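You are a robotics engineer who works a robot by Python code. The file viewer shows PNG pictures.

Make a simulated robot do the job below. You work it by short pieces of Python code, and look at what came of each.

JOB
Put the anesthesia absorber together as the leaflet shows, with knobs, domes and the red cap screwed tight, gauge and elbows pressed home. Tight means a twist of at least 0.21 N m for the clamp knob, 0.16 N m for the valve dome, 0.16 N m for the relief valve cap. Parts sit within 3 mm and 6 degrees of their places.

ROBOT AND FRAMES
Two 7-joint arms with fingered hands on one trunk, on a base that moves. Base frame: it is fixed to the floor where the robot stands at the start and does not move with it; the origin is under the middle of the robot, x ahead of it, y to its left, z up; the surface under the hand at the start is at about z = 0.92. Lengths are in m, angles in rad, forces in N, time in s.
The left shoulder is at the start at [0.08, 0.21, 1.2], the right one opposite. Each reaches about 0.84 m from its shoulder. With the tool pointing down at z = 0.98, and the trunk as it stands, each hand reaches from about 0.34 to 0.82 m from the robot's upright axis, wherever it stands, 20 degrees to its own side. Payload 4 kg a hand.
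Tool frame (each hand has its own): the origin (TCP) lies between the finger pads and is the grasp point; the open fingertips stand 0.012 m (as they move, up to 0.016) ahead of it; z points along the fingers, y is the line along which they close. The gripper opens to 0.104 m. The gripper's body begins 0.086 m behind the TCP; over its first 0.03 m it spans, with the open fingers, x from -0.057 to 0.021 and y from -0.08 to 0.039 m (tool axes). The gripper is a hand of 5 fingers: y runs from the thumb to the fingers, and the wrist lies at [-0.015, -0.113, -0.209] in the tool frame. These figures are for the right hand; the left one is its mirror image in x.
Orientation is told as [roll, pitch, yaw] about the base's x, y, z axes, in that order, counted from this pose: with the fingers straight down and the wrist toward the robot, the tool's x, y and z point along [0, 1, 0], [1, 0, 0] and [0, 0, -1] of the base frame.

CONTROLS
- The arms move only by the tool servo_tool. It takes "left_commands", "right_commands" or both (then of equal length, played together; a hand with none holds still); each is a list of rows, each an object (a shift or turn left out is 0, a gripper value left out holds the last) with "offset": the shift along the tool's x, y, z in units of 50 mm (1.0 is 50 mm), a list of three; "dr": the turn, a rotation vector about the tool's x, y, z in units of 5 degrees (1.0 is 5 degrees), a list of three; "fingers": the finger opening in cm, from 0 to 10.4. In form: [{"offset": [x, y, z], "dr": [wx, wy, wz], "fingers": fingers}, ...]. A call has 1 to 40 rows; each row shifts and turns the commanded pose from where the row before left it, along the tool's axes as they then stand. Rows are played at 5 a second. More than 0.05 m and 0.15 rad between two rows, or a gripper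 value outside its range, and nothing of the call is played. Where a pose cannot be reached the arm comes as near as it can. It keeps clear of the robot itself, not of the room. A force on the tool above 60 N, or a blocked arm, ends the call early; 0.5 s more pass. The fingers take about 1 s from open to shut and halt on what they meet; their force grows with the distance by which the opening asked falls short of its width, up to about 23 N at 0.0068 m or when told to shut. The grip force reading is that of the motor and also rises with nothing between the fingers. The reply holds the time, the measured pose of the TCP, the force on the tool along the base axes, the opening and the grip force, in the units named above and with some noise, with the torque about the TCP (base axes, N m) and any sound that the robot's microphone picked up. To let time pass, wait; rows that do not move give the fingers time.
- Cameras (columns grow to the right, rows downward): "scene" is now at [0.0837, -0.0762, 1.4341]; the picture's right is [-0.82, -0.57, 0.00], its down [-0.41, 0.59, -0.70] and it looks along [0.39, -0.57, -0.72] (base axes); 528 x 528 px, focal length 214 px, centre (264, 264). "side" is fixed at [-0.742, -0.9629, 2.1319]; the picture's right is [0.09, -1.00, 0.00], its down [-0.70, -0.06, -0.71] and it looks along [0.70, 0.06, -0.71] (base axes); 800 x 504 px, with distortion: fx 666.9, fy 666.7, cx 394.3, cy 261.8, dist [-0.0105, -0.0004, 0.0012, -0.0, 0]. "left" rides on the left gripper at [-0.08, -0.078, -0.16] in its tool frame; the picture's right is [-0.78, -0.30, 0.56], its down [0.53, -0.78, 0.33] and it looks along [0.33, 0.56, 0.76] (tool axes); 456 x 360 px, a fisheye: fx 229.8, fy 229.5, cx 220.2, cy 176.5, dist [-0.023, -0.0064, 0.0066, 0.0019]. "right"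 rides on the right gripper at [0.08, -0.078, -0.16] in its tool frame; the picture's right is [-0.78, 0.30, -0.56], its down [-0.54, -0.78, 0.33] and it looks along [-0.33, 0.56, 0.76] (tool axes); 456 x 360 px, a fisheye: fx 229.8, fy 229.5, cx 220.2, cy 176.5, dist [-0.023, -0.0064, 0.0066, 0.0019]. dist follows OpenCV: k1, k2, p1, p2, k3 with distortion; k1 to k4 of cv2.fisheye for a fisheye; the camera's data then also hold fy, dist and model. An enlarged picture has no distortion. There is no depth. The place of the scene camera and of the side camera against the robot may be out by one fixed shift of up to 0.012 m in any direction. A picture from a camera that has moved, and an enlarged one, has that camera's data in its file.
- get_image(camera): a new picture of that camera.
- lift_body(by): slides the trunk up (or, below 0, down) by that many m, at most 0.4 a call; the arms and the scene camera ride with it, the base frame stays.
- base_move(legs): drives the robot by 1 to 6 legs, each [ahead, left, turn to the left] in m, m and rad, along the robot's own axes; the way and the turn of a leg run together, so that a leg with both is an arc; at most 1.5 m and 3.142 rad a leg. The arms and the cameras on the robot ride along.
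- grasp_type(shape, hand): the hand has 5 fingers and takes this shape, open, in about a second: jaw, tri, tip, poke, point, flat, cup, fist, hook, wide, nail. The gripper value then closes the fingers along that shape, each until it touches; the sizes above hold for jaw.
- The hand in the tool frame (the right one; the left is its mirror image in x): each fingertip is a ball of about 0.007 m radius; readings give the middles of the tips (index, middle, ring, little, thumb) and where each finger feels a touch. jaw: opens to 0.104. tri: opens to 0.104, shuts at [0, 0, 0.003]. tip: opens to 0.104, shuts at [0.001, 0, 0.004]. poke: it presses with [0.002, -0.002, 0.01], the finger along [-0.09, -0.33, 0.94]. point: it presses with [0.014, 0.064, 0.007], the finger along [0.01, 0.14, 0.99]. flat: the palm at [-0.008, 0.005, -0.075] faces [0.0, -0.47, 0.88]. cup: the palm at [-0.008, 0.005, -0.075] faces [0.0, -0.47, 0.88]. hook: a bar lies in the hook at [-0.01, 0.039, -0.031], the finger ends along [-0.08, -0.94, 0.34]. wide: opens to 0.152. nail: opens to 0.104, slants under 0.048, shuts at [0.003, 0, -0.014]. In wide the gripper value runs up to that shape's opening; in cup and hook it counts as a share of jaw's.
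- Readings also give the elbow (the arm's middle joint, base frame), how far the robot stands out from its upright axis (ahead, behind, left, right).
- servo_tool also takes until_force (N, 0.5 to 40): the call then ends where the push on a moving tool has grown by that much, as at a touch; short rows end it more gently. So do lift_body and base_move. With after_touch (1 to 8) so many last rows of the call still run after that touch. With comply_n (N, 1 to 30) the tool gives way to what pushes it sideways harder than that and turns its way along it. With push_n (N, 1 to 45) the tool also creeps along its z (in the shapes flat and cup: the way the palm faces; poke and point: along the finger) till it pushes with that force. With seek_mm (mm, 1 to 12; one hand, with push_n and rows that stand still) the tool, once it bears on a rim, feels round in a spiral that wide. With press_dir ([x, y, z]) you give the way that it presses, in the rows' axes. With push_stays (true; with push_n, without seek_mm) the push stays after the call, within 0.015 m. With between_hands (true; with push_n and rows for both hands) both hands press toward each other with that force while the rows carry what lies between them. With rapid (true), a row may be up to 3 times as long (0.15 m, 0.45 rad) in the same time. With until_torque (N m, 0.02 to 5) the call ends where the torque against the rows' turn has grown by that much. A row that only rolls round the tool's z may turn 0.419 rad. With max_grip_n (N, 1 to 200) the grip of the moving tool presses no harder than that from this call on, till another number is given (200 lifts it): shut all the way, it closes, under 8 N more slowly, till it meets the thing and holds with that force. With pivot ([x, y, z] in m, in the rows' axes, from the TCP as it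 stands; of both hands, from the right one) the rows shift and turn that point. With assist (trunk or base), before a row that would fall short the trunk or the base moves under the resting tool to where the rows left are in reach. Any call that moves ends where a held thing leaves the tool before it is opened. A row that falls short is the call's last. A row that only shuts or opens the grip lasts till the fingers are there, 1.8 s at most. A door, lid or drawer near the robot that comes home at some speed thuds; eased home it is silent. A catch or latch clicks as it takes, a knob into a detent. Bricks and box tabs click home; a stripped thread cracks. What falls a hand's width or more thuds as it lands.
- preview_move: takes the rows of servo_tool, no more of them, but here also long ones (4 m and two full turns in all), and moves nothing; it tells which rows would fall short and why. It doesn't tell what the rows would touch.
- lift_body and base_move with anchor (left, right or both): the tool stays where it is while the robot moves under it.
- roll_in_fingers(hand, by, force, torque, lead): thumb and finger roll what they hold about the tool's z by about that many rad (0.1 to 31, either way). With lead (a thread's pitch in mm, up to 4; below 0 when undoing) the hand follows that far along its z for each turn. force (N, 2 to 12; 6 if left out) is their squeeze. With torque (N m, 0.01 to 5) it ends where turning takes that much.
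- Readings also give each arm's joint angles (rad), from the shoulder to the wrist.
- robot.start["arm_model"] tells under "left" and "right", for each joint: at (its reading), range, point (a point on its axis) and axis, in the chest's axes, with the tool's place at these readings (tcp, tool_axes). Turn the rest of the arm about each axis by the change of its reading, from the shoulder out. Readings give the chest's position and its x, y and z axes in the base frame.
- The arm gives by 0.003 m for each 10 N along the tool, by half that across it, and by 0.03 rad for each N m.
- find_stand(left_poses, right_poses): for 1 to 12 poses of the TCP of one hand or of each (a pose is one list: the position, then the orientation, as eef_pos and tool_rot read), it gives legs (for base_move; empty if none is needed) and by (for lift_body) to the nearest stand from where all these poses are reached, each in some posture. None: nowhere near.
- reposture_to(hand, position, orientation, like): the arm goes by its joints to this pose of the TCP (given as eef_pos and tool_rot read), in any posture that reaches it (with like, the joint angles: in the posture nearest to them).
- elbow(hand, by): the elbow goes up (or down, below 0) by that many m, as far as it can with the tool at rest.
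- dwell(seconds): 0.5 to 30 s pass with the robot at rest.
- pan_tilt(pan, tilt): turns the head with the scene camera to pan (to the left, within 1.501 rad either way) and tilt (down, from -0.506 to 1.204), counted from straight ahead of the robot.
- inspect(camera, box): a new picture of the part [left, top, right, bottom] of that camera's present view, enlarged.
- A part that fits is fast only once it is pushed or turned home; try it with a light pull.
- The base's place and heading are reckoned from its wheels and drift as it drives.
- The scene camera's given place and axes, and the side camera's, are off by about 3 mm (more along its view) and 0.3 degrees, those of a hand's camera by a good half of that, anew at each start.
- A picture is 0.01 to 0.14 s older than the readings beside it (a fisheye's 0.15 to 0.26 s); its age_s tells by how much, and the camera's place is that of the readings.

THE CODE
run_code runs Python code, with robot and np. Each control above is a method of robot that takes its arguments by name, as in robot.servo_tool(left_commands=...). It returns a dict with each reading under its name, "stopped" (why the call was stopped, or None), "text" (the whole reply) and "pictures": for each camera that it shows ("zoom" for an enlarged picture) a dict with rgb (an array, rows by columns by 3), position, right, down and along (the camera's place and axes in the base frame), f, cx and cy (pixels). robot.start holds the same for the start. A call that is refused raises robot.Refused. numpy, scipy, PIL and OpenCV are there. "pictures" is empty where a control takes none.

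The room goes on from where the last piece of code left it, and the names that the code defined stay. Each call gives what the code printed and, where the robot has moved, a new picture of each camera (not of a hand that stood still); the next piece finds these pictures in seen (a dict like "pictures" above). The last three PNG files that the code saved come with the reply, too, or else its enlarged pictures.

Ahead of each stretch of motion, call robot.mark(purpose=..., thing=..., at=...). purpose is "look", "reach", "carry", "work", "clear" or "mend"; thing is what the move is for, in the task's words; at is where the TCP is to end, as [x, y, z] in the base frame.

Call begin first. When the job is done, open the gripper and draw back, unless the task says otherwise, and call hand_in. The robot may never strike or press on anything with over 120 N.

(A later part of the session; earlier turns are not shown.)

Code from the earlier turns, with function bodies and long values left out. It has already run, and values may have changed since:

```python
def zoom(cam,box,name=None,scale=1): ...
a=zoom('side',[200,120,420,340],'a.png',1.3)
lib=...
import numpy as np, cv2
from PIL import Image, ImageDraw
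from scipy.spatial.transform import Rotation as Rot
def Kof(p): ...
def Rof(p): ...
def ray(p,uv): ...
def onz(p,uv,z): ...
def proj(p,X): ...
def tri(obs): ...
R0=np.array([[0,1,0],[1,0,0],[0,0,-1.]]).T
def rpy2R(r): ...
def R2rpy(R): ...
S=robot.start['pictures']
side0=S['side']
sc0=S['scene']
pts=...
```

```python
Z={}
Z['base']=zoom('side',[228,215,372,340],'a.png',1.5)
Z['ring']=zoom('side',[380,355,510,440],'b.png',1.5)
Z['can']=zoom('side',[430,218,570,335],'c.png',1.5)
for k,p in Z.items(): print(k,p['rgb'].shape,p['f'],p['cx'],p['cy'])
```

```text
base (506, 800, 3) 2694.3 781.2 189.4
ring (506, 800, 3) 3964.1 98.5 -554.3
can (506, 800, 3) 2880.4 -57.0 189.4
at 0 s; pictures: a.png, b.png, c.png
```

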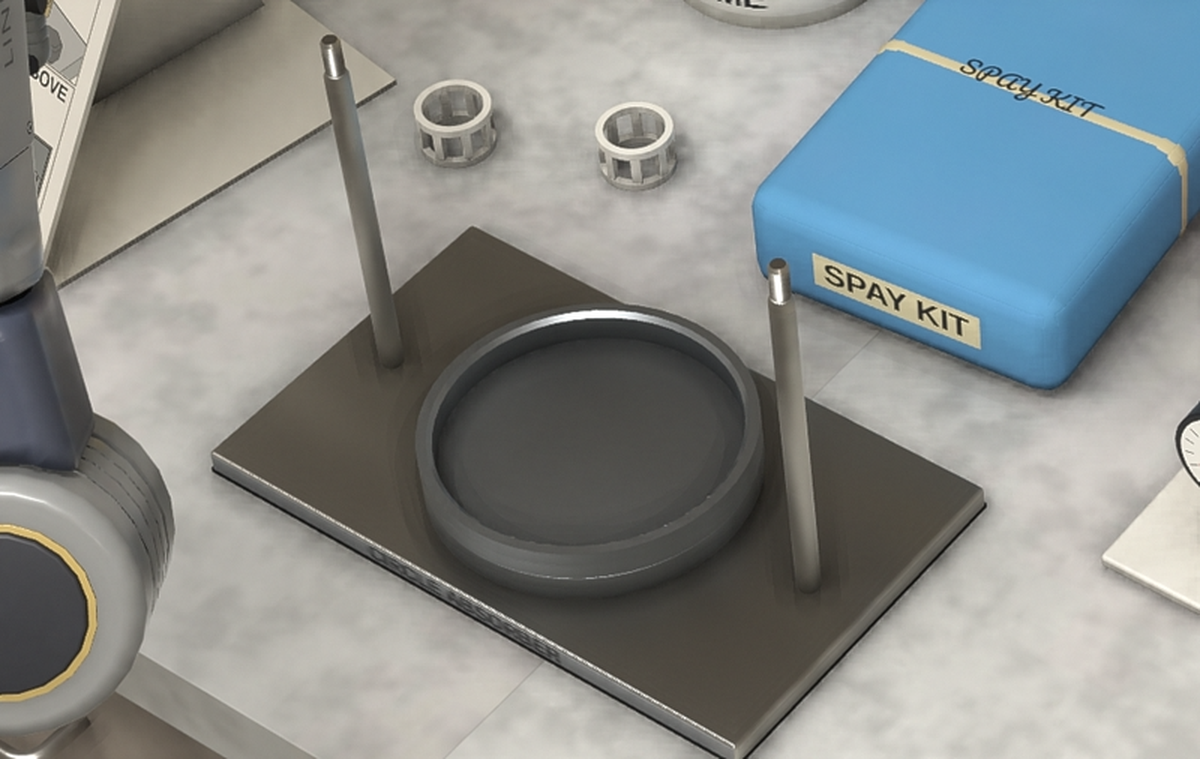

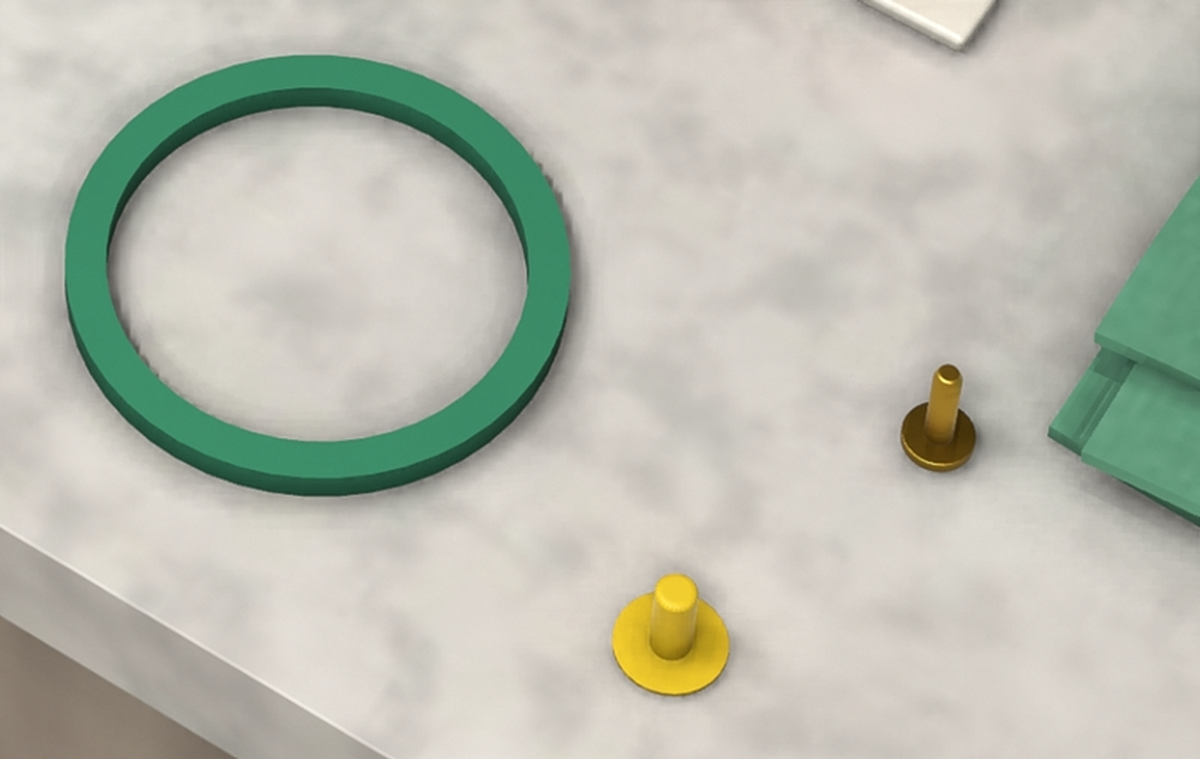

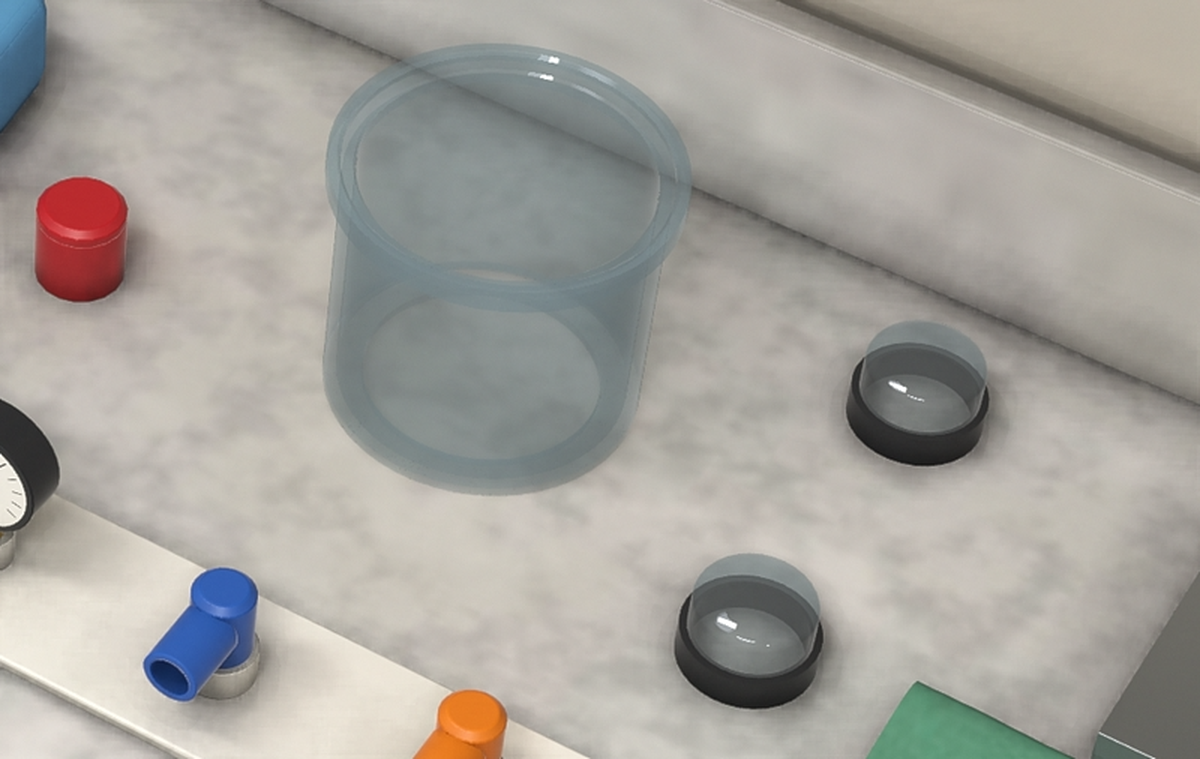

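```python
lib2=r'''
def un(uv,s): return (np.array(uv,float)+0.5)/s-0.5
def circ(p,uvs,z,s=1):
    X=onz(p,un(uvs,s),z)[:,:2]
    A=np.c_[2*X,np.ones(len(X))]; c=np.linalg.lstsq(A,(X**2).sum(1),rcond=None)[0]
    r=np.sqrt(c[2]+c[0]**2+c[1]**2)
    return c[:2],r,np.linalg.norm(X-c[:2],axis=1)-r
def height(p,xy,uv,s=1):
    d=ray(p,un(uv,s));o=np.array(p['position'])
    t=np.dot(np.array(xy[:2])-o[:2],d[:2])/np.dot(d[:2],d[:2])
    X=o+t*d
    return X[2],np.linalg.norm(X[:2]-np.array(xy[:2]))
'''
exec(lib2); open('lib.py','a').write(lib2)
p=Z['ring']
print('ring top outer',circ(p,[(65,270),(315,55),(571,265),(320,479)],0.928,1.5))
print('ring top inner',circ(p,[(106,265),(315,87),(528,265),(320,442)],0.928,1.5))
X=onz(p,un((320,496),1.5),0.92); print(X,height(p,X,(320,479),1.5))
c=circ(p,[(612,642),(671,694),(730,645),(640,598)],0.922,1.5); print('yellow',c,height(p,c[0],(677,592),1.5)); print(np.linalg.norm(onz(p,un((656,592),1.5),.945)-onz(p,un((697,592),1.5),.945)))
c=circ(p,[(901,434),(938,466),(976,434),(915,409)],0.924,1.5); print('poppet',c,height(p,c[0],(948,374),1.5)); print(np.linalg.norm(onz(p,un((932,385),1.5),.95)-onz(p,un((962,385),1.5),.95)))
p=Z['can']
c=circ(p,[(323,365),(490,495),(640,385),(380,462),(600,458)],0.92,1.5); print('can bottom',c,height(p,c[0],(508,168),1.5))
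for z in (1.03,1.035,1.04,1.045): print(z,circ(p,[(326,165),(505,43),(692,175),(510,297)],z,1.5),circ(p,[(357,178),(510,76),(660,185),(510,283)],z-0.004,1.5))
print('inner bottom',circ(p,[(363,372),(480,291),(600,380),(485,461)],0.922,1.5))
c=circ(p,[(35,270),(80,301),(125,272),(50,293),(110,292)],0.92,1.5); print('red',c,height(p,c[0],(81,204),1.5))
c=circ(p,[(675,650),(750,708),(823,650),(700,692),(800,692)],0.92,1.5); print('dome1',c,height(p,c[0],(749,628),1.5),height(p,c[0],(756,598),1.5))
p=Z['base']
for uv in [(212,472),(986,507),(745,762)]: print(onz(p,un(uv,1.5),0.92))
for z in (0.93,0.932):
  print([onz(p,un(uv,1.5),z) for uv in [(213,454),(473,227),(984,489),(738,748),(390,360),(807,586)]])
for z in (0.95,0.955,0.96):
  print(z,circ(p,[(416,430),(590,303),(761,425),(590,563)],z,1.5),circ(p,[(433,430),(590,316),(745,425),(590,546)],z,1.5))
print('cupbottom',circ(p,[(590,597),(426,510),(760,490),(480,572),(700,568)],0.931,1.5))
A=onz(p,un((390,360),1.5),0.931);B=onz(p,un((807,586),1.5),0.931)
print(height(p,A,(330,40),1.5),height(p,B,(778,264),1.5),height(p,B,(779,300),1.5),np.linalg.norm(A-B),(A+B)/2)
c=circ(p,[(598,160),(637,191),(677,160),(610,181),(665,181)],0.92,1.5); print('cage',c,height(p,c[0],(635,128),1.5))
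```

```text
ring top outer (array([ 0.0881, -0.9308]), np.float64(0.061187475458139996), array([-0.,  0., -0.,  0.]))
ring top inner (array([ 0.0883, -0.9306]), np.float64(0.05113891571969416), array([-0.0001,  0.0001, -0.0001,  0.0001]))
[ 0.0276 -0.9356  0.92  ] (np.float64(0.9272564110313786), np.float64(0.0001486631429211359))
yellow (array([-0.0055, -1.0189]), np.float64(0.013482323331181422), array([ 0.0001, -0.0001,  0.0001, -0.0001])) (np.float64(0.9436656580292495), np.float64(2.37893405182423e-06))
0.009336641564608646
poppet (array([ 0.0547, -1.0805]), np.float64(0.008778643482319702), array([ 0.0001, -0.0001,  0.0001, -0.0001])) (np.float64(0.9493902554985201), np.float64(0.0002209237944367619))
0.006999420481289718
can bottom (array([ 0.4329, -1.0793]), np.float64(0.0611118430071871), array([-0.0004,  0.0006,  0.0008,  0.0003, -0.0013])) (np.float64(1.0318808251639862), np.float64(0.00011418129995880687))
1.03 (array([ 0.4359, -1.0798]), np.float64(0.06809887165695287), array([-0.0005,  0.0005, -0.0005,  0.0005])) (array([ 0.4344, -1.08  ]), np.float64(0.055987473151438684), array([ 0.0001, -0.0001,  0.0001, -0.0001]))
1.035 (array([ 0.4305, -1.0792]), np.float64(0.06778986506989873), array([-0.0005,  0.0005, -0.0005,  0.0005])) (array([ 0.4291, -1.0794]), np.float64(0.055734342338749125), array([ 0.0001, -0.0001,  0.0001, -0.0001]))
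1.04 (array([ 0.4252, -1.0787]), np.float64(0.06748085848283647), array([-0.0005,  0.0005, -0.0005,  0.0005])) (array([ 0.4238, -1.0789]), np.float64(0.05548121152605207), array([ 0.0001, -0.0001,  0.0001, -0.0001]))
1.045 (array([ 0.4199, -1.0782]), np.float64(0.06717185189575606), array([-0.0005,  0.0005, -0.0005,  0.0005])) (array([ 0.4184, -1.0784]), np.float64(0.05522808071335346), array([ 0.0001, -0.0001,  0.0001, -0.0001]))
inner bottom (array([ 0.4326, -1.0797]), np.float64(0.04577608257066017), array([ 0., -0.,  0., -0.]))
red (array([ 0.4788, -0.9209]), np.float64(0.017896486372216917), array([-0.0002,  0.0001,  0.0002,  0.0002, -0.0004])) (np.float64(0.9558443517836215), np.float64(0.0003745243118582303))
dome1 (array([ 0.3027, -1.1761]), np.float64(0.027012514703791755), array([-0.0007,  0.0003,  0.0008,  0.0009, -0.0013])) (np.float64(0.9322020902450792), np.float64(0.0009610641944735698)) (np.float64(0.9489243761371655), np.float64(0.0007185053877532346))
[ 0.323  -0.4784  0.92  ]
[ 0.3318 -0.793   0.92  ]
[ 0.1951 -0.7176  0.92  ]
[array([ 0.3239, -0.4803,  0.93  ]), array([ 0.4626, -0.5572,  0.93  ]), array([ 0.3324, -0.7924,  0.93  ]), array([ 0.1937, -0.7159,  0.93  ]), array([ 0.382 , -0.5396,  0.93  ]), array([ 0.2756, -0.7296,  0.93  ])]
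[array([ 0.3221, -0.4811,  0.932 ]), array([ 0.4606, -0.5579,  0.932 ]), array([ 0.3306, -0.7927,  0.932 ]), array([ 0.1921, -0.7163,  0.932 ]), array([ 0.3801, -0.5403,  0.932 ]), array([ 0.2739, -0.73  ,  0.932 ])]
0.95 (array([ 0.3326, -0.6341]), np.float64(0.06995205923198772), array([-0.0012,  0.0012, -0.0012,  0.0012])) (array([ 0.3333, -0.6342]), np.float64(0.06256676000045776), array([-0.0004,  0.0004, -0.0004,  0.0004]))
0.955 (array([ 0.3281, -0.6355]), np.float64(0.06965612869966047), array([-0.0012,  0.0012, -0.0012,  0.0012])) (array([ 0.3287, -0.6356]), np.float64(0.06230207280188317), array([-0.0004,  0.0004, -0.0004,  0.0004]))
0.96 (array([ 0.3235, -0.6369]), np.float64(0.06936019816733276), array([-0.0012,  0.0012, -0.0012,  0.0012])) (array([ 0.3242, -0.637 ]), np.float64(0.06203738560329758), array([-0.0004,  0.0004, -0.0004,  0.0004]))
cupbottom (array([ 0.3286, -0.636 ]), np.float64(0.06843471874256234), array([-0.0007,  0.0006, -0.0008, -0.0007,  0.0015]))
(np.float64(1.1067559008035233), np.float64(0.0011544213411167638)) (np.float64(1.1080690428718791), np.float64(0.0008720307392296061)) (np.float64(1.0897886034579387), np.float64(2.5189367606185532e-05)) 0.2176074927598307 [ 0.3279 -0.6349  0.931 ]
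cage (array([ 0.5186, -0.6172]), np.float64(0.017200903105848025), array([ 0.0006,  0.0007, -0.0002, -0.0012,  0.0001])) (np.float64(0.9405895972425324), np.float64(0.0006054069719495308))
at 0 s; pictures: none, as the robot has not moved
```

```python
Z['head']=zoom('side',[570,288,720,392],'a.png',1.5)
Z['hold']=zoom('side',[378,272,508,362],'b.png',1.5)
Z['lime']=zoom('side',[210,130,360,225],'c.png',1.5)
```

```text
at 0 s; pictures: a.png, b.png, c.png
```

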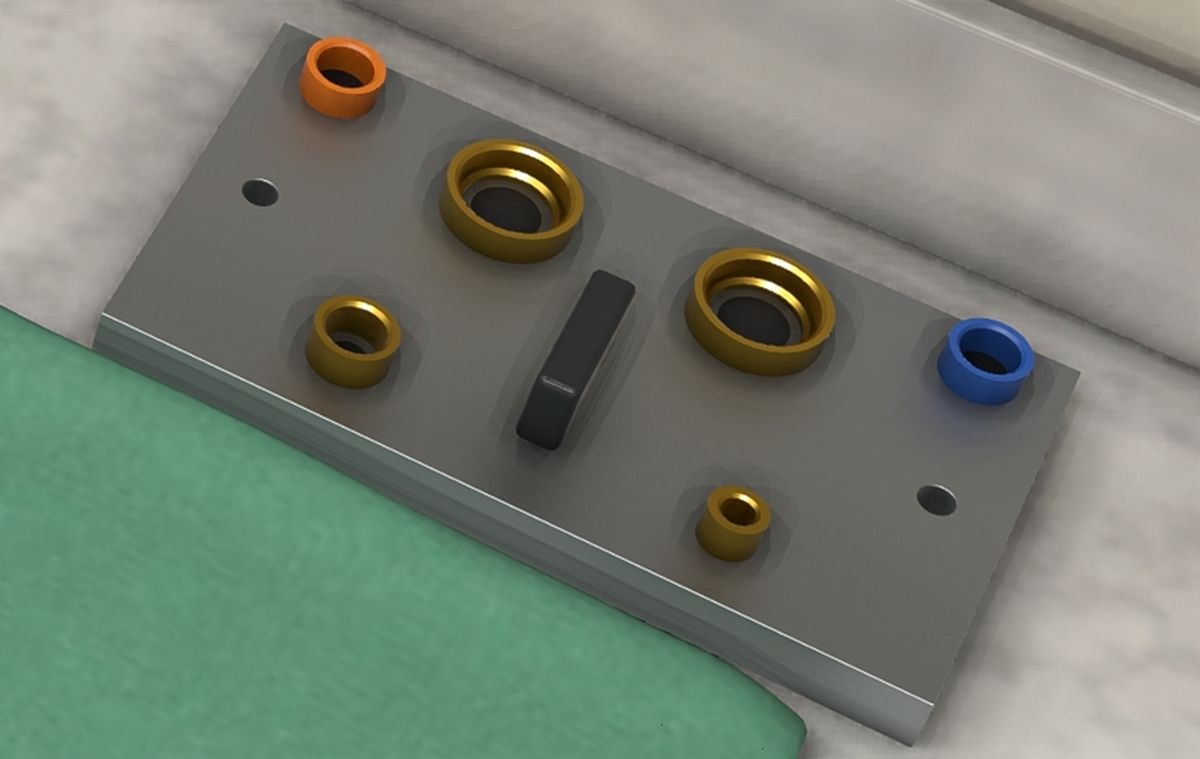

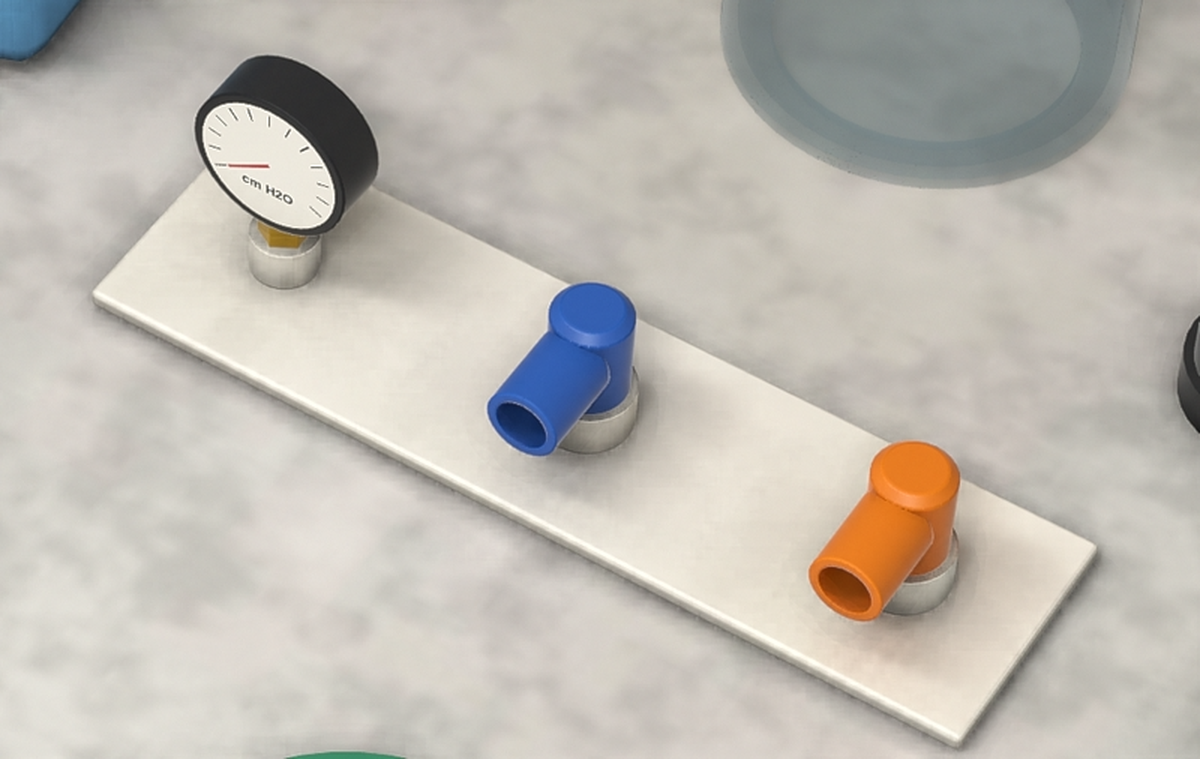

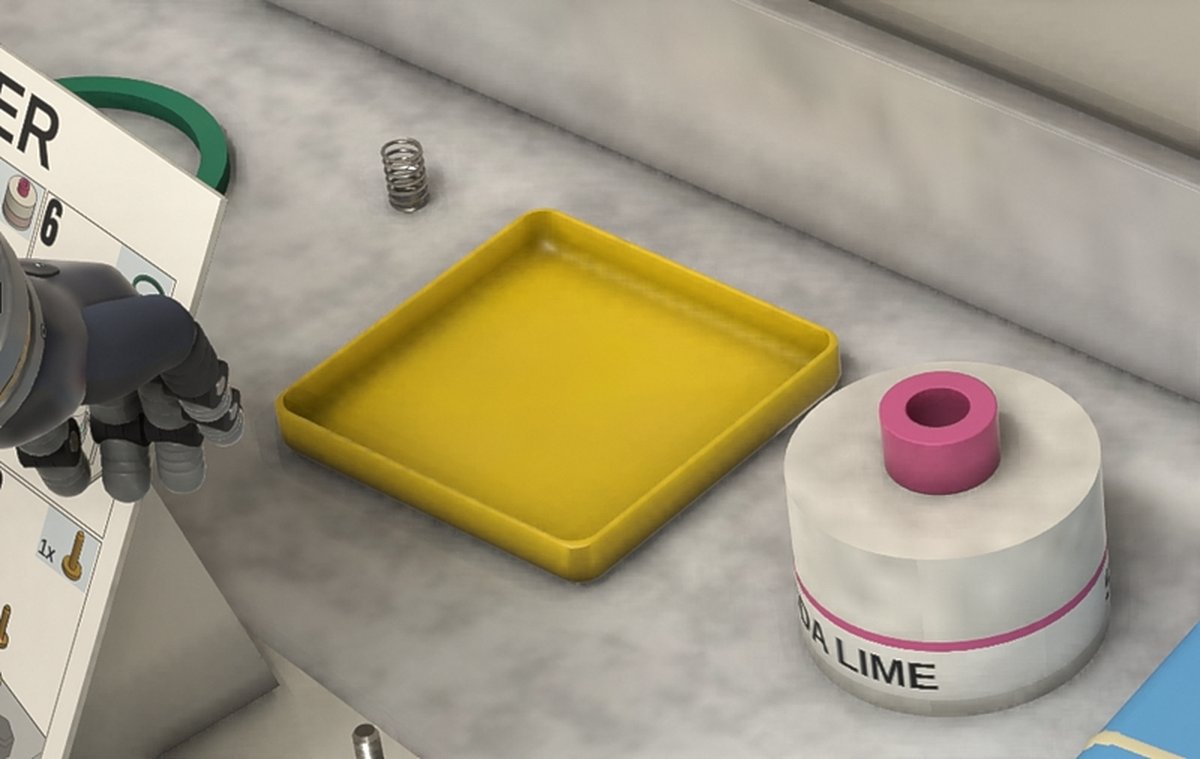

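```python
p=Z['head']
X=onz(p,un((912,745),1.5),0.92); print(X,height(p,X,(933,707),1.5))
zt=height(p,X,(933,707),1.5)[0]
cs=[onz(p,un(uv,1.5),zt) for uv in [(285,23),(1080,372),(933,707),(102,313)]]
print(cs,[np.linalg.norm(cs[i]-cs[i-1]) for i in range(4)])
h1=onz(p,un((260,192),1.5),zt);h2=onz(p,un((936.5,500),1.5),zt); print(h1,h2,np.linalg.norm(h1-h2))
hc=(h1+h2)/2; ex=(h1-h2)/np.linalg.norm(h1-h2); ey=np.array([-ex[1],ex[0],0])  # head frame: x toward orange side, y toward the back
print(hc,ex,ey)
H=lambda X:np.array([np.dot(X[:2]-hc[:2],ex[:2]),np.dot(X[:2]-hc[:2],ey[:2])])
print([H(c) for c in cs])
print('hole',circ(p,[(242,190),(260,178.5),(279,194),(261,206)],zt,1.5))
def boss(name,bot,topo,topi):
    c=circ(p,bot,zt,1.5)
    best=None
    for h in np.arange(0.004,0.03,0.0005):
        t=circ(p,topo,zt+h,1.5); e=np.linalg.norm(t[0]-c[0])
        if best is None or e<best[0]: best=(e,h,t)
    print(name,'bot',H(c[0]),c[1],'h',best[1],'top',H(best[2][0]),best[2][1],'inner',circ(p,topi,zt+best[1],1.5)[1])
boss('seatO',[(440,208),(515,263),(580,228),(465,246),(555,254)],[(446,180),(508,140),(583,195),(520,234)],[(457,182),(510,148),(573,194),(519,225)])
boss('seatB',[(685,315),(765,375),(830,338),(712,358),(805,364)],[(692,290),(760,248),(835,305),(768,347)],[(703,292),(761,257),(824,304),(767,338)])
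boss('apl',[(305,352),(347,388),(391,362),(320,378)],[(313,322),(355,295),(400,330),(357,356)],[(324,324),(355,303),(390,329),(357,348)])
boss('gauge',[(696,532),(729,561),(763,540),(708,553)],[(707,507),(737,486),(770,512),(739,534)],[(719,508),(738,494),(758,511),(739,525)])
boss('blue',[(938,368),(982,405),(1027,378),(955,395)],[(946,345),(987,318),(1033,352),(992,381)],[(957,346),(988,326),(1023,352),(991,374)])
b=[onz(p,un(uv,1.5),zt) for uv in [(515,435),(555,451)]]; print([H(x) for x in b],height(p,b[1],(576,396),1.5))
zh=height(p,b[1],(576,396),1.5)[0]
print([H(onz(p,un(uv,1.5),zh)) for uv in [(538,378),(576,396),(596,268),(637,286)]])
p=Z['lime']
c=circ(p,[(800,630),(950,716),(1110,610),(850,690),(1060,685)],0.92,1.5); print('lime',c,height(p,c[0],(942,459),1.5),height(p,c[0],(939,407),1.5))
print(circ(p,[(879,410),(938,371),(998,408),(940,445)],1.01,1.5),circ(p,[(906,408),(938,387),(971,407),(939,428)],1.01,1.5))
c=circ(p,[(390,202),(409,213),(429,200),(409,188)],0.92,1.5); print('spring',c,height(p,c[0],(402,149),1.5))
print('ringB',circ(p,[(60,78),(110,76),(180,95),(225,140),(222,180)],0.927,1.5))
```

```text
[ 0.1303 -1.5218  0.92  ] (np.float64(0.9395809204789416), np.float64(5.229766956424571e-05))
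[array([ 0.3894, -1.3682,  0.9396]), array([ 0.2617, -1.5955,  0.9396]), array([ 0.1302, -1.5218,  0.9396]), array([ 0.2588, -1.2946,  0.9396])] [np.float64(0.14998233853917833), np.float64(0.26068879997346805), np.float64(0.15072244175959484), np.float64(0.26107663854368945)]
[ 0.3138 -1.3505  0.9396] [ 0.2073 -1.5398  0.9396] 0.21724969054127946
[ 0.2605 -1.4452  0.9396] [0.4905 0.8714 0.    ] [-0.8714  0.4905  0.    ]
[array([ 0.1303, -0.0746]), array([-0.1304, -0.0748]), array([-0.1307,  0.076 ]), array([0.1304, 0.0754])]
hole (array([ 0.3137, -1.3507]), np.float64(0.0058731128496057675), array([-0.,  0., -0.,  0.]))
seatO bot [ 0.0401 -0.0375] 0.021925823930721074 h 0.011500000000000007 top [ 0.0408 -0.0373] 0.020632277342309976 inner 0.01723104729568621
seatB bot [-0.04   -0.0376] 0.021902493863255712 h 0.011500000000000007 top [-0.0396 -0.0375] 0.02105748500862927 inner 0.01756470260882033
apl bot [0.0601 0.0483] 0.01317076927475628 h 0.01500000000000001 top [0.0607 0.0484] 0.012790596760799274 inner 0.009588974136437868
gauge bot [-0.061  0.049] 0.009859405149093845 h 0.012500000000000008 top [-0.0603  0.049 ] 0.009221403511161847 inner 0.005839123853957794
blue bot [-0.1054 -0.0569] 0.013428816118142927 h 0.011000000000000006 top [-0.1042 -0.057 ] 0.012973632614478856 inner 0.009867121933644432
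[array([0.006 , 0.0485]), array([-0.0063,  0.0475])] (np.float64(0.9663556804405471), np.float64(0.0005980263408102975))
[array([0.0062, 0.0474]), array([-0.0057,  0.0476]), array([ 0.0066, -0.0047]), array([-0.0064, -0.0049])]
lime (array([ 0.6658, -0.6567]), np.float64(0.0543846162303748), array([ 0.0005,  0.0005, -0.0003, -0.001 ,  0.0003])) (np.float64(0.9889068492357636), np.float64(0.00011503318133867851)) (np.float64(1.011338303191661), np.float64(0.00044571512238279255))
(array([ 0.6671, -0.6567]), np.float64(0.020271116069817432), array([-0.0001,  0.0001, -0.0001,  0.0001])) (array([ 0.6673, -0.6566]), np.float64(0.011151780864229547), array([-0.0001,  0.0001, -0.0001,  0.0001]))
spring (array([ 0.8892, -0.4091]), np.float64(0.007818895270671587), array([-0.0004,  0.0004, -0.0004,  0.0003])) (np.float64(0.9438130151036845), np.float64(0.0004929879101432322))
ringB (array([ 0.8862, -0.2738]), np.float64(0.06375607070643718), array([-0.0003,  0.0005, -0.0004,  0.0001,  0.    ]))
at 0 s; pictures: none, as the robot has not moved
```

```python
Z['s_base']=zoom('scene',[250,190,345,285],'a.png',2)
Z['s_knob']=zoom('scene',[135,262,225,352],'b.png',2)
Z['leaf']=zoom('side',[60,80,290,280],'c.png',1.5)
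```

```text
at 0 s; pictures: a.png, b.png, c.png
```

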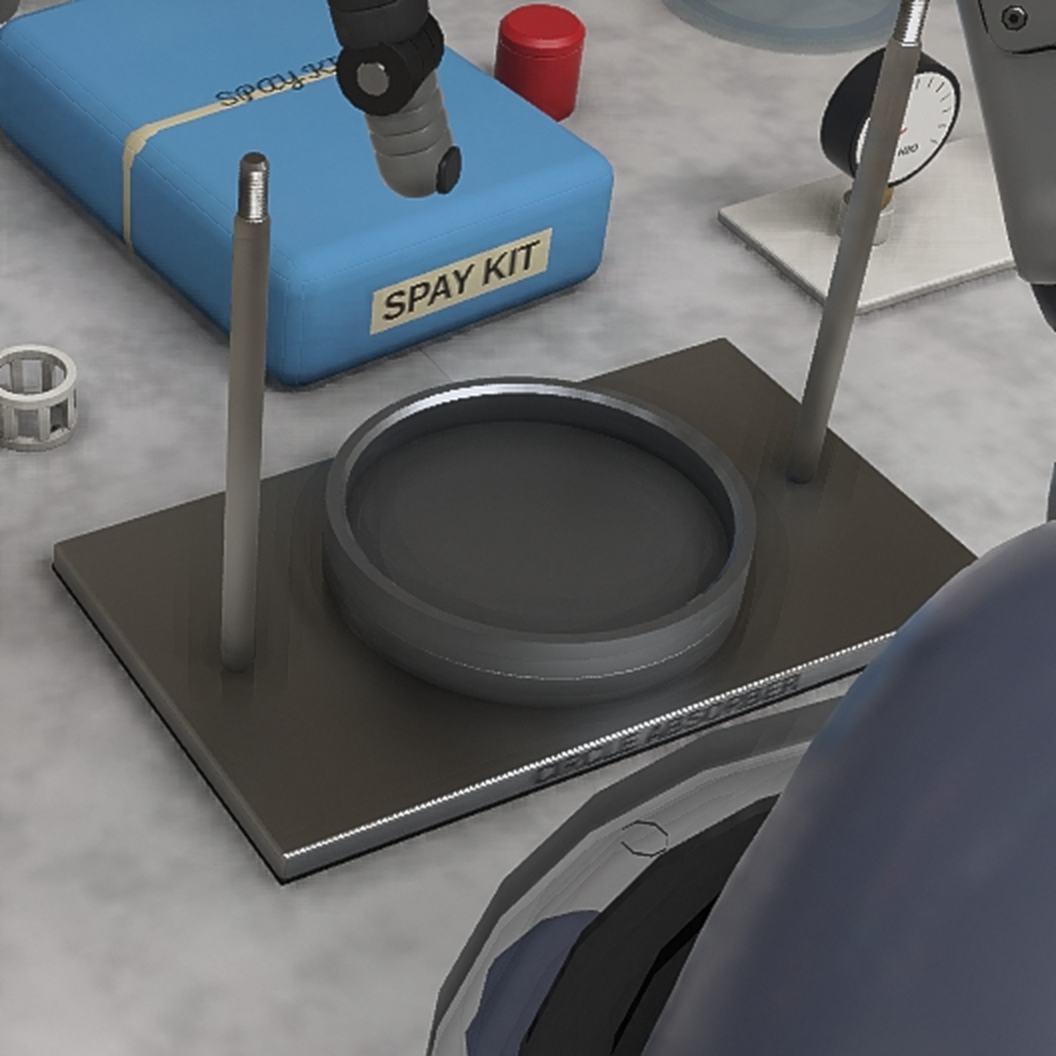

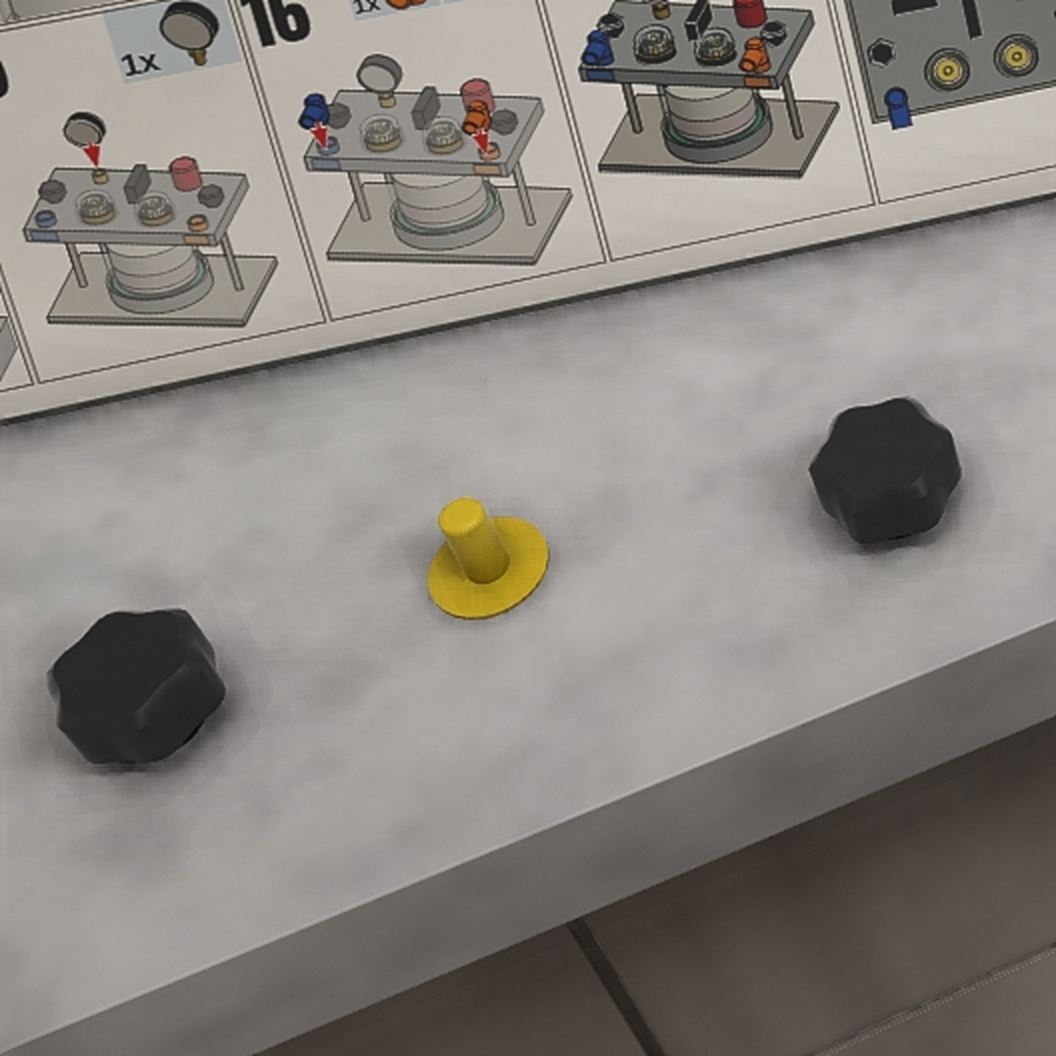

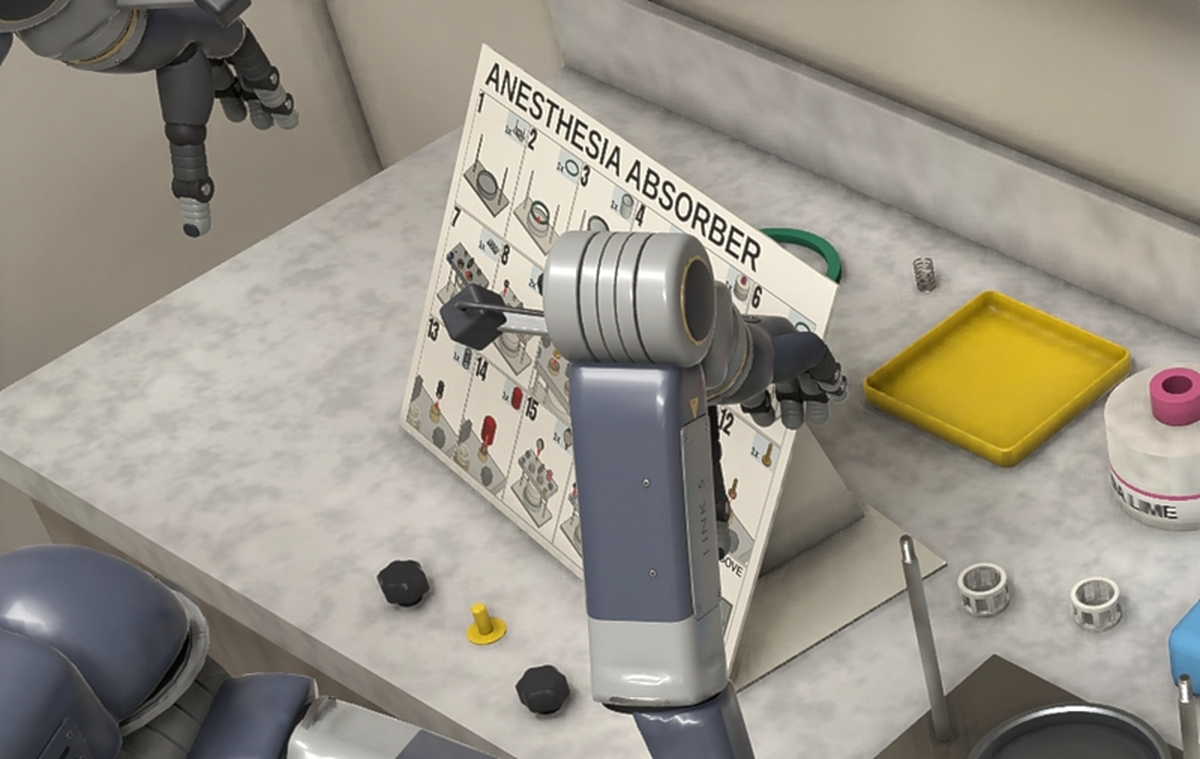

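```python
ps=Z['s_base'];pb=Z['base']
for n,a,b in [('FLtop',(286,857),(213,454)),('BLtop',(57,544),(473,227)),('BRtop',(724,338),(984,489)),('rodL',(254,159),(330,40)),('FLbot',(283,884),(212,472))]:
    print(n,tri([(ps,un(a,2)),(pb,un(b,1.5))]))
pk=Z['s_knob'];pl=Z['leaf']
print('yA top',tri([(pk,un((461,516),2)),(pl,un((479,609),1.5))]))
print('k1',tri([(pk,un((121,666),2)),(pl,un((403,577),1.5))]))
print('k2',tri([(pk,un((884,447),2)),(pl,un((541,684),1.5))]))
print('leaf TR',tri([(sc0,(215.5,173)),(pl,un((837,284),1.5))]))
print('leaf TL',tri([(robot.start['pictures']['left'],(218,79)),(pl,un((484,44),1.5))]))
print('leaf BL',onz(pl,un((400,424),1.5),0.922),onz(sc0,(82,307),0.922),onz(sc0,(234.5,277),0.922),'foot',onz(pl,un((945,565),1.5),0.922))
e1=onz(side0,(5,192),0.92);e2=onz(side0,(487,503),0.92);print(e1,e2)
e=[onz(pk,un(uv,2),0.92) for uv in [(0,1048),(1055,622)]]; print(e)
# shelf: lower front corner of divider
print('shelf',tri([(sc0,(300,27)),(side0,(339,81))]),tri([(sc0,(300,39)),(side0,(339,95))]))
print('wall',onz(Z['head'],un((400,22),1.5),0.92),onz(Z['lime'],un((290,10),1.5),0.92))
Image.fromarray(sc0['rgb']).resize((1056,1056),Image.LANCZOS).save('a.png')
Image.fromarray(side0['rgb']).resize((1400,882),Image.LANCZOS).save('b.png')
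```

```text
FLtop (array([ 0.3174, -0.4834,  0.9379]), [0.0004, 0.0004])
BLtop (array([ 0.4547, -0.56  ,  0.9383]), [0.0003, 0.0003])
BRtop (array([ 0.3255, -0.7935,  0.9376]), [0.0001, 0.0001])
rodL (array([ 0.3739, -0.5439,  1.1138]), [0.0001, 0.0001])
FLbot (array([ 0.3167, -0.4816,  0.9282]), [0.0007, 0.0007])
yA top (array([ 0.4571, -0.2014,  0.9494]), [0.001, 0.001])
k1 (array([ 0.4879, -0.1351,  0.9468]), [0.0018, 0.0018])
k2 (array([ 0.3906, -0.2685,  0.9496]), [0.0018, 0.0018])
leaf TR (array([ 0.5179, -0.4775,  1.1928]), [0.001, 0.001])
leaf TL (array([ 0.7998, -0.1433,  1.1796]), [0.0005, 0.0005])
leaf BL [ 0.678  -0.0513  0.922 ] [ 0.6888 -0.0607  0.922 ] [ 0.4092 -0.3867  0.922 ] foot [ 0.5576 -0.4998  0.922 ]
[0.6502 0.287  0.92  ] [-0.1614 -1.0873  0.92  ]
[array([ 0.4559, -0.0721,  0.92  ]), array([ 0.3443, -0.2684,  0.92  ])]
shelf (array([ 0.4367, -0.7468,  1.4559]), [0.0071, 0.0071]) (array([ 0.4306, -0.7454,  1.4328]), [0.0113, 0.0113])
wall [ 0.4119 -1.4137  0.92  ] [ 1.0117 -0.3318  0.92  ]
at 0 s; pictures: a.png, b.png
```

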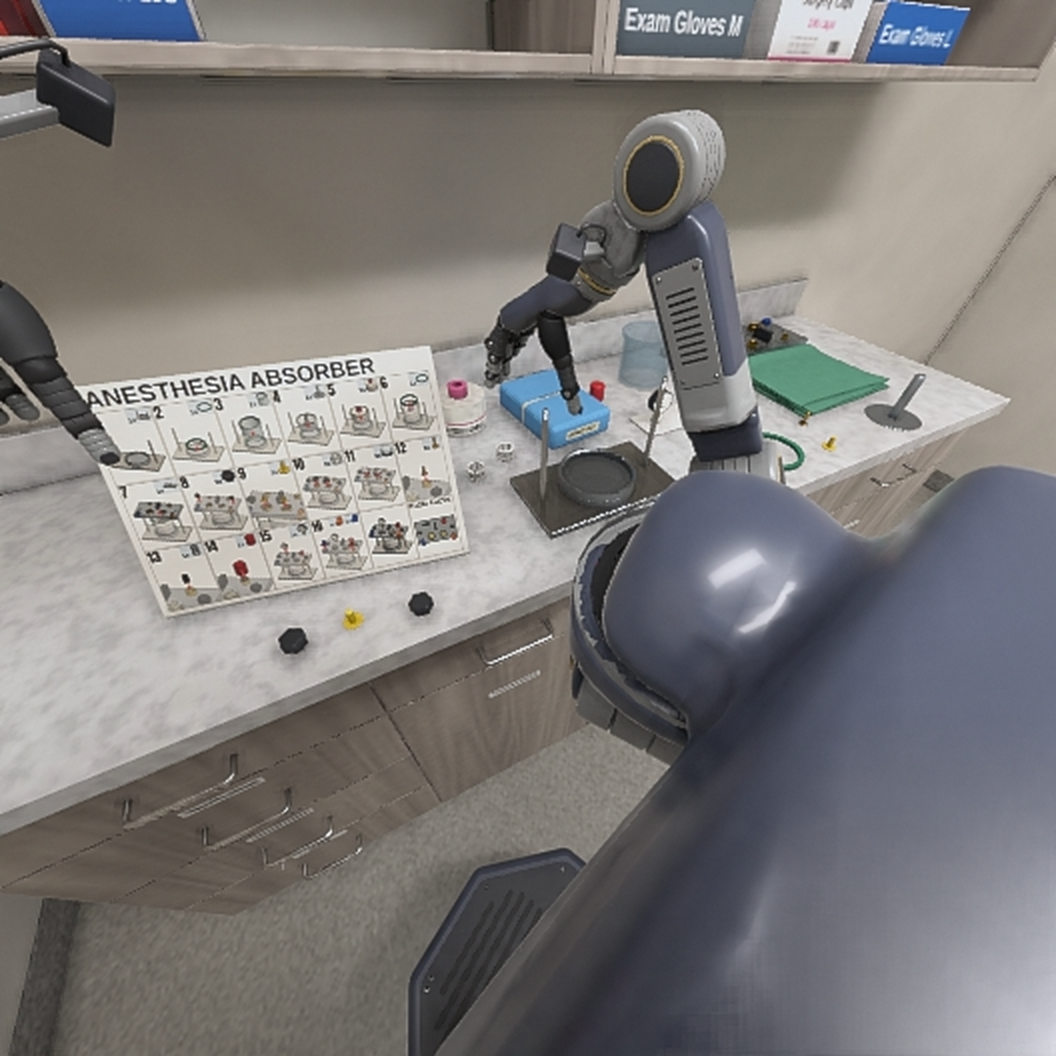

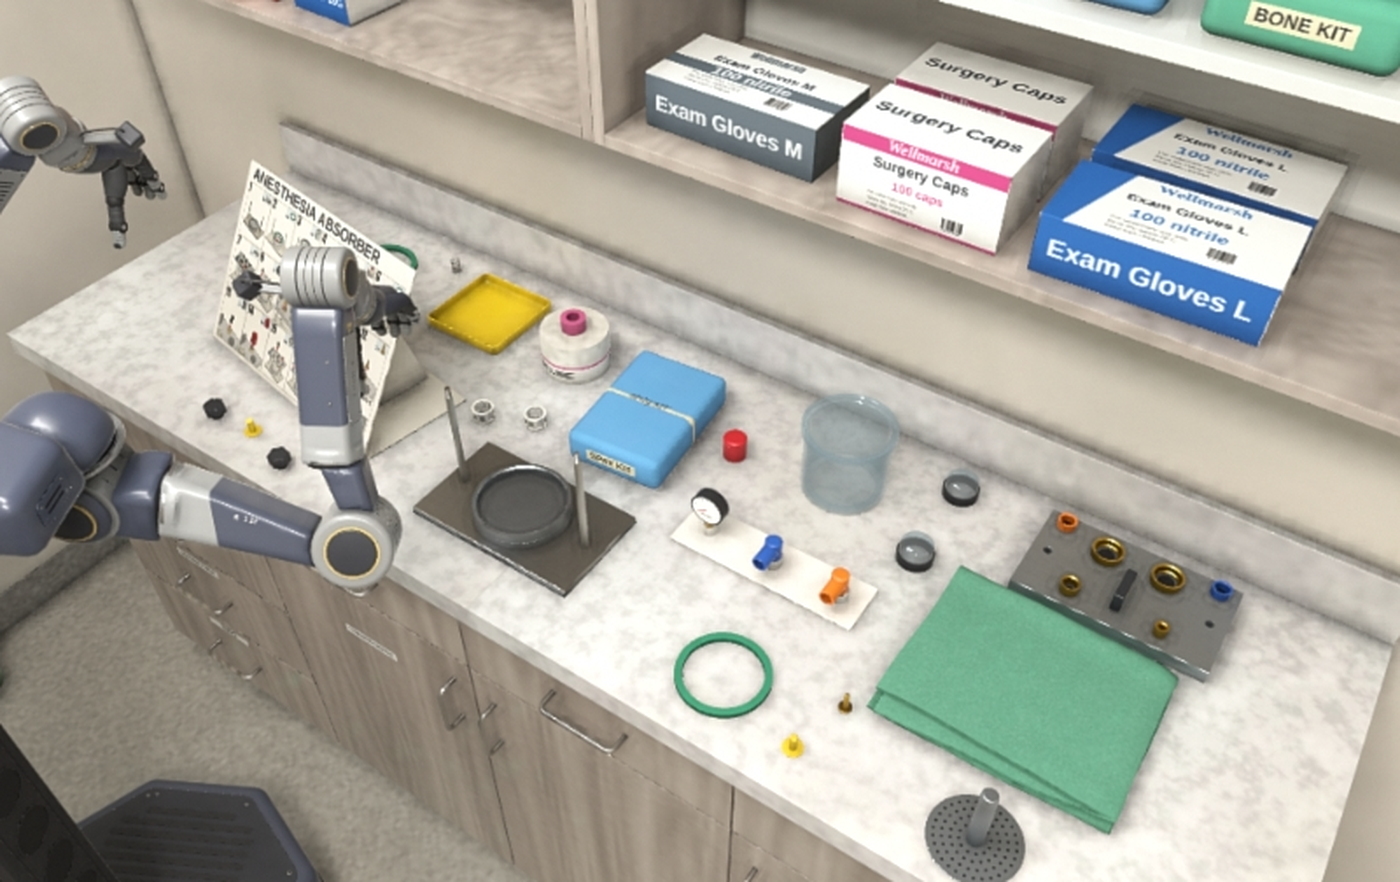

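```python
lib3=r'''
AM=robot.start['arm_model']
def fk(hand,q):
    m=AM[hand];R=np.eye(3);t=np.zeros(3);P=[];Ax=[]
    for i in range(7):
        a=np.array(m['axis'][i]);a=a/np.linalg.norm(a);p=np.array(m['point'][i])
        P.append(R@p+t);Ax.append(R@a)
        Ri=Rot.from_rotvec(a*(q[i]-m['at'][i])).as_matrix()
        t=R@(p-Ri@p)+t;R=R@Ri
    T=np.array(m['tool_axes']).T;U,S_,Vt=np.linalg.svd(T);T=U@Vt
    return R@np.array(m['tcp'])+t,R@T,np.array(P),np.array(Ax)
def Rz(a): return Rot.from_euler('z',a).as_matrix()
def ik(hand,p,R,q0,w=0.0,qref=None,it=60,marg=0.0):
    rg=np.array(AM[hand]['range']);q=np.array(q0,float)
    for k in range(it):
        x,Rr,P,A=fk(hand,q)
        e=np.r_[p-x,0.3*Rot.from_matrix(R@Rr.T).as_rotvec()]
        J=np.r_[np.cross(A,x-P).T,0.3*A.T]
        free=np.ones(7,bool)
        for _ in range(3):
            Jf=J*free
            Ji=Jf.T@np.linalg.inv(Jf@Jf.T+1e-4*np.eye(6))
            dq=Ji@e
            if qref is not None and k<it-15: dq+=(np.eye(7)-Ji@Jf)@(w*(np.array(qref)-q)*free)
            bad=((q+dq<rg[:,0]+marg)|(q+dq>rg[:,1]-marg))&free&((q<=rg[:,0]+marg+1e-6)|(q>=rg[:,1]-marg-1e-6))
            if not bad.any():break
            free&=~bad
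        n=np.abs(dq).max()
        if n>0.3:dq*=0.3/n
        q=np.clip(q+dq,rg[:,0]+marg,rg[:,1]-marg)
        if qref is None and np.linalg.norm(e)<1e-4:break
    x,Rr,P,A=fk(hand,q)
    return q,np.linalg.norm(np.r_[p-x,0.3*Rot.from_matrix(R@Rr.T).as_rotvec()])
TH=-0.511
Uv=np.array([np.cos(TH),np.sin(TH),0]);Vv=np.array([-np.sin(TH),np.cos(TH),0])
def W(u,v,z=0): return u*Uv+v*Vv+np.array([0,0,z])
def C(X): return np.array([X[0]*Uv[0]+X[1]*Uv[1],X[0]*Vv[0]+X[1]*Vv[1]]+([X[2]] if len(X)>2 else []))
def Rt(yaw=0,pitch=0,roll=0):
    # degrees, against the counter; pitch<0 leans the fingers away from the wrist
    return rpy2R([np.radians(roll),np.radians(pitch),TH+np.radians(yaw)])
'''
exec(lib3); open('lib.py','a').write(lib3)
for h in ('left','right'):
    x,R,P,A=fk(h,[0]*7); print(h,x,R,P,A,sep='\n')
print(Rt(0,-20)[:,2]@Uv)
for k,v in pts.items(): print(k,C(onz(side0,v,0.927)))
print(robot.find_stand(right_poses=[list(W(0.532,-0.768,0.93))+list(R2rpy(Rt())),list(W(0.596,-0.393,0.96))+list(R2rpy(Rt())),list(W(0.905,-0.729,1.02))+list(R2rpy(Rt()))]))
r=robot.preview_move(right_commands=[{'offset':[0,2,0]}]);print(r)
print([m for m in dir(robot) if not m.startswith('_')])
for uv in [(410,980),(475,870),(567,850),(585,865)]: print(onz(sc0,un(uv,2),0.3),onz(sc0,un(uv,2),0.2))
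for uv in [(150,782),(262,790),(317,882),(80,830)]: print(onz(side0,un(uv,1.75),0.3),onz(side0,un(uv,1.75),0.2))
```

```text
left
[ 0.0439  0.1957 -0.8355]
[[-0.      0.8    -0.6   ]
 [ 1.     -0.001  -0.0014]
 [-0.0018 -0.6    -0.8   ]]
[[ 0.0771  0.2124  0.0699]
 [ 0.0772  0.2123 -0.0001]
 [ 0.0774  0.2121 -0.0902]
 [ 0.0579  0.2117 -0.3001]
 [ 0.0781  0.2114 -0.3961]
 [ 0.0786  0.2112 -0.6001]
 [ 0.0788  0.211  -0.6701]]
[[-0.0023  0.0019  1.    ]
 [-0.     -1.      0.0019]
 [-0.0023  0.0019  1.    ]
 [-0.0001 -1.      0.0018]
 [-0.0023  0.0018  1.    ]
 [-0.     -1.      0.0018]
 [-0.0023  0.0018  1.    ]]
right
[ 0.0438 -0.1945 -0.8347]
[[-0.0001  0.8001 -0.5999]
 [ 1.     -0.0012 -0.0018]
 [-0.0021 -0.5999 -0.8001]]
[[ 0.0771 -0.2076  0.0707]
 [ 0.0772 -0.2078  0.0007]
 [ 0.0774 -0.2079 -0.0894]
 [ 0.0579 -0.2084 -0.2993]
 [ 0.0781 -0.2085 -0.3953]
 [ 0.0785 -0.2089 -0.5992]
 [ 0.0787 -0.209  -0.6692]]
[[ 0.0023 -0.0019 -1.    ]
 [ 0.0001 -1.      0.0019]
 [ 0.0023 -0.0019 -1.    ]
 [ 0.0002 -1.      0.002 ]
 [ 0.0024 -0.002  -1.    ]
 [ 0.0001 -1.      0.0021]
 [ 0.0024 -0.0021 -1.    ]]
0.34202014332566866
base centre [ 0.5992 -0.3883  0.927 ]
ringA [ 0.5306 -0.7689  0.927 ]
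yellowB [ 0.4909 -0.8927  0.927 ]
poppet [ 0.5759 -0.9156  0.927 ]
canister [ 0.905  -0.7278  0.927 ]
dome1 [ 0.8345 -0.8798  0.927 ]
dome2 [ 0.9729 -0.882   0.927 ]
red [ 0.8667 -0.5705  0.927 ]
gauge [ 0.7155 -0.6221  0.927 ]
blue [ 0.7189 -0.7215  0.927 ]
orange [ 0.7198 -0.8281  0.927 ]
head [ 0.9164 -1.1415  0.927 ]
screen [ 0.508  -1.1159  0.927 ]
lime [ 0.9005 -0.2466  0.927 ]
cage1 [ 0.715  -0.2146  0.927 ]
cage2 [ 0.7478 -0.2902  0.927 ]
spring [0.9768 0.0779 0.927 ]
ringB [0.9324 0.1991 0.927 ]
knob1 [0.4939 0.131  0.927 ]
yellowA [0.4968 0.0512 0.927 ]
knob2 [ 0.4759 -0.0299  0.927 ]
edge1 [0.4287 0.5663 0.927 ]
edge2 [ 0.3908 -1.0331  0.927 ]
back1 [1.0147 0.5624 0.927 ]
back2 [ 1.0379 -1.452   0.927 ]
tray [ 0.9087 -0.0586  0.927 ]
end [ 0.6883 -1.46    0.927 ]
{'stopped': None, 'text': 'legs: [[-0.075, -0.45, 0.0]]\nby: 0.0', 'legs': [[-0.075, -0.45, 0.0]], 'by': 0.0, 'pictures': {}}
{'stopped': None, 'text': 'every row is in reach\nright fingertips at the last pose, as now bent (base frame): [[0.508, -0.452, 1.173], [0.509, -0.469, 1.172], [0.509, -0.486, 1.176], [0.507, -0.501, 1.195], [0.391, -0.458, 1.174]]', 'every row is in reach': '', 'right fingertips at the last pose, as now bent (base frame)': [[0.508, -0.452, 1.173], [0.509, -0.469, 1.172], [0.509, -0.486, 1.176], [0.507, -0.501, 1.195], [0.391, -0.458, 1.174]], 'pictures': {}}
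['Refused', 'start']
[0.2344 0.0847 0.3   ] [0.2477 0.0989 0.2   ]
[ 0.2372 -0.1046  0.3   ] [ 0.2507 -0.1071  0.2   ]
[ 0.0966 -0.2419  0.3   ] [ 0.0977 -0.2565  0.2   ]
[ 0.0524 -0.2415  0.3   ] [ 0.0497 -0.2561  0.2   ]
[0.2062 0.0656 0.3   ] [0.2579 0.1217 0.2   ]
[ 0.2088 -0.1345  0.3   ] [ 0.2607 -0.0893  0.2   ]
[ 0.0559 -0.2812  0.3   ] [ 0.0995 -0.244   0.2   ]
[0.1087 0.1467 0.3   ] [0.1551 0.2073 0.2   ]
at 0 s; pictures: scene, side
```

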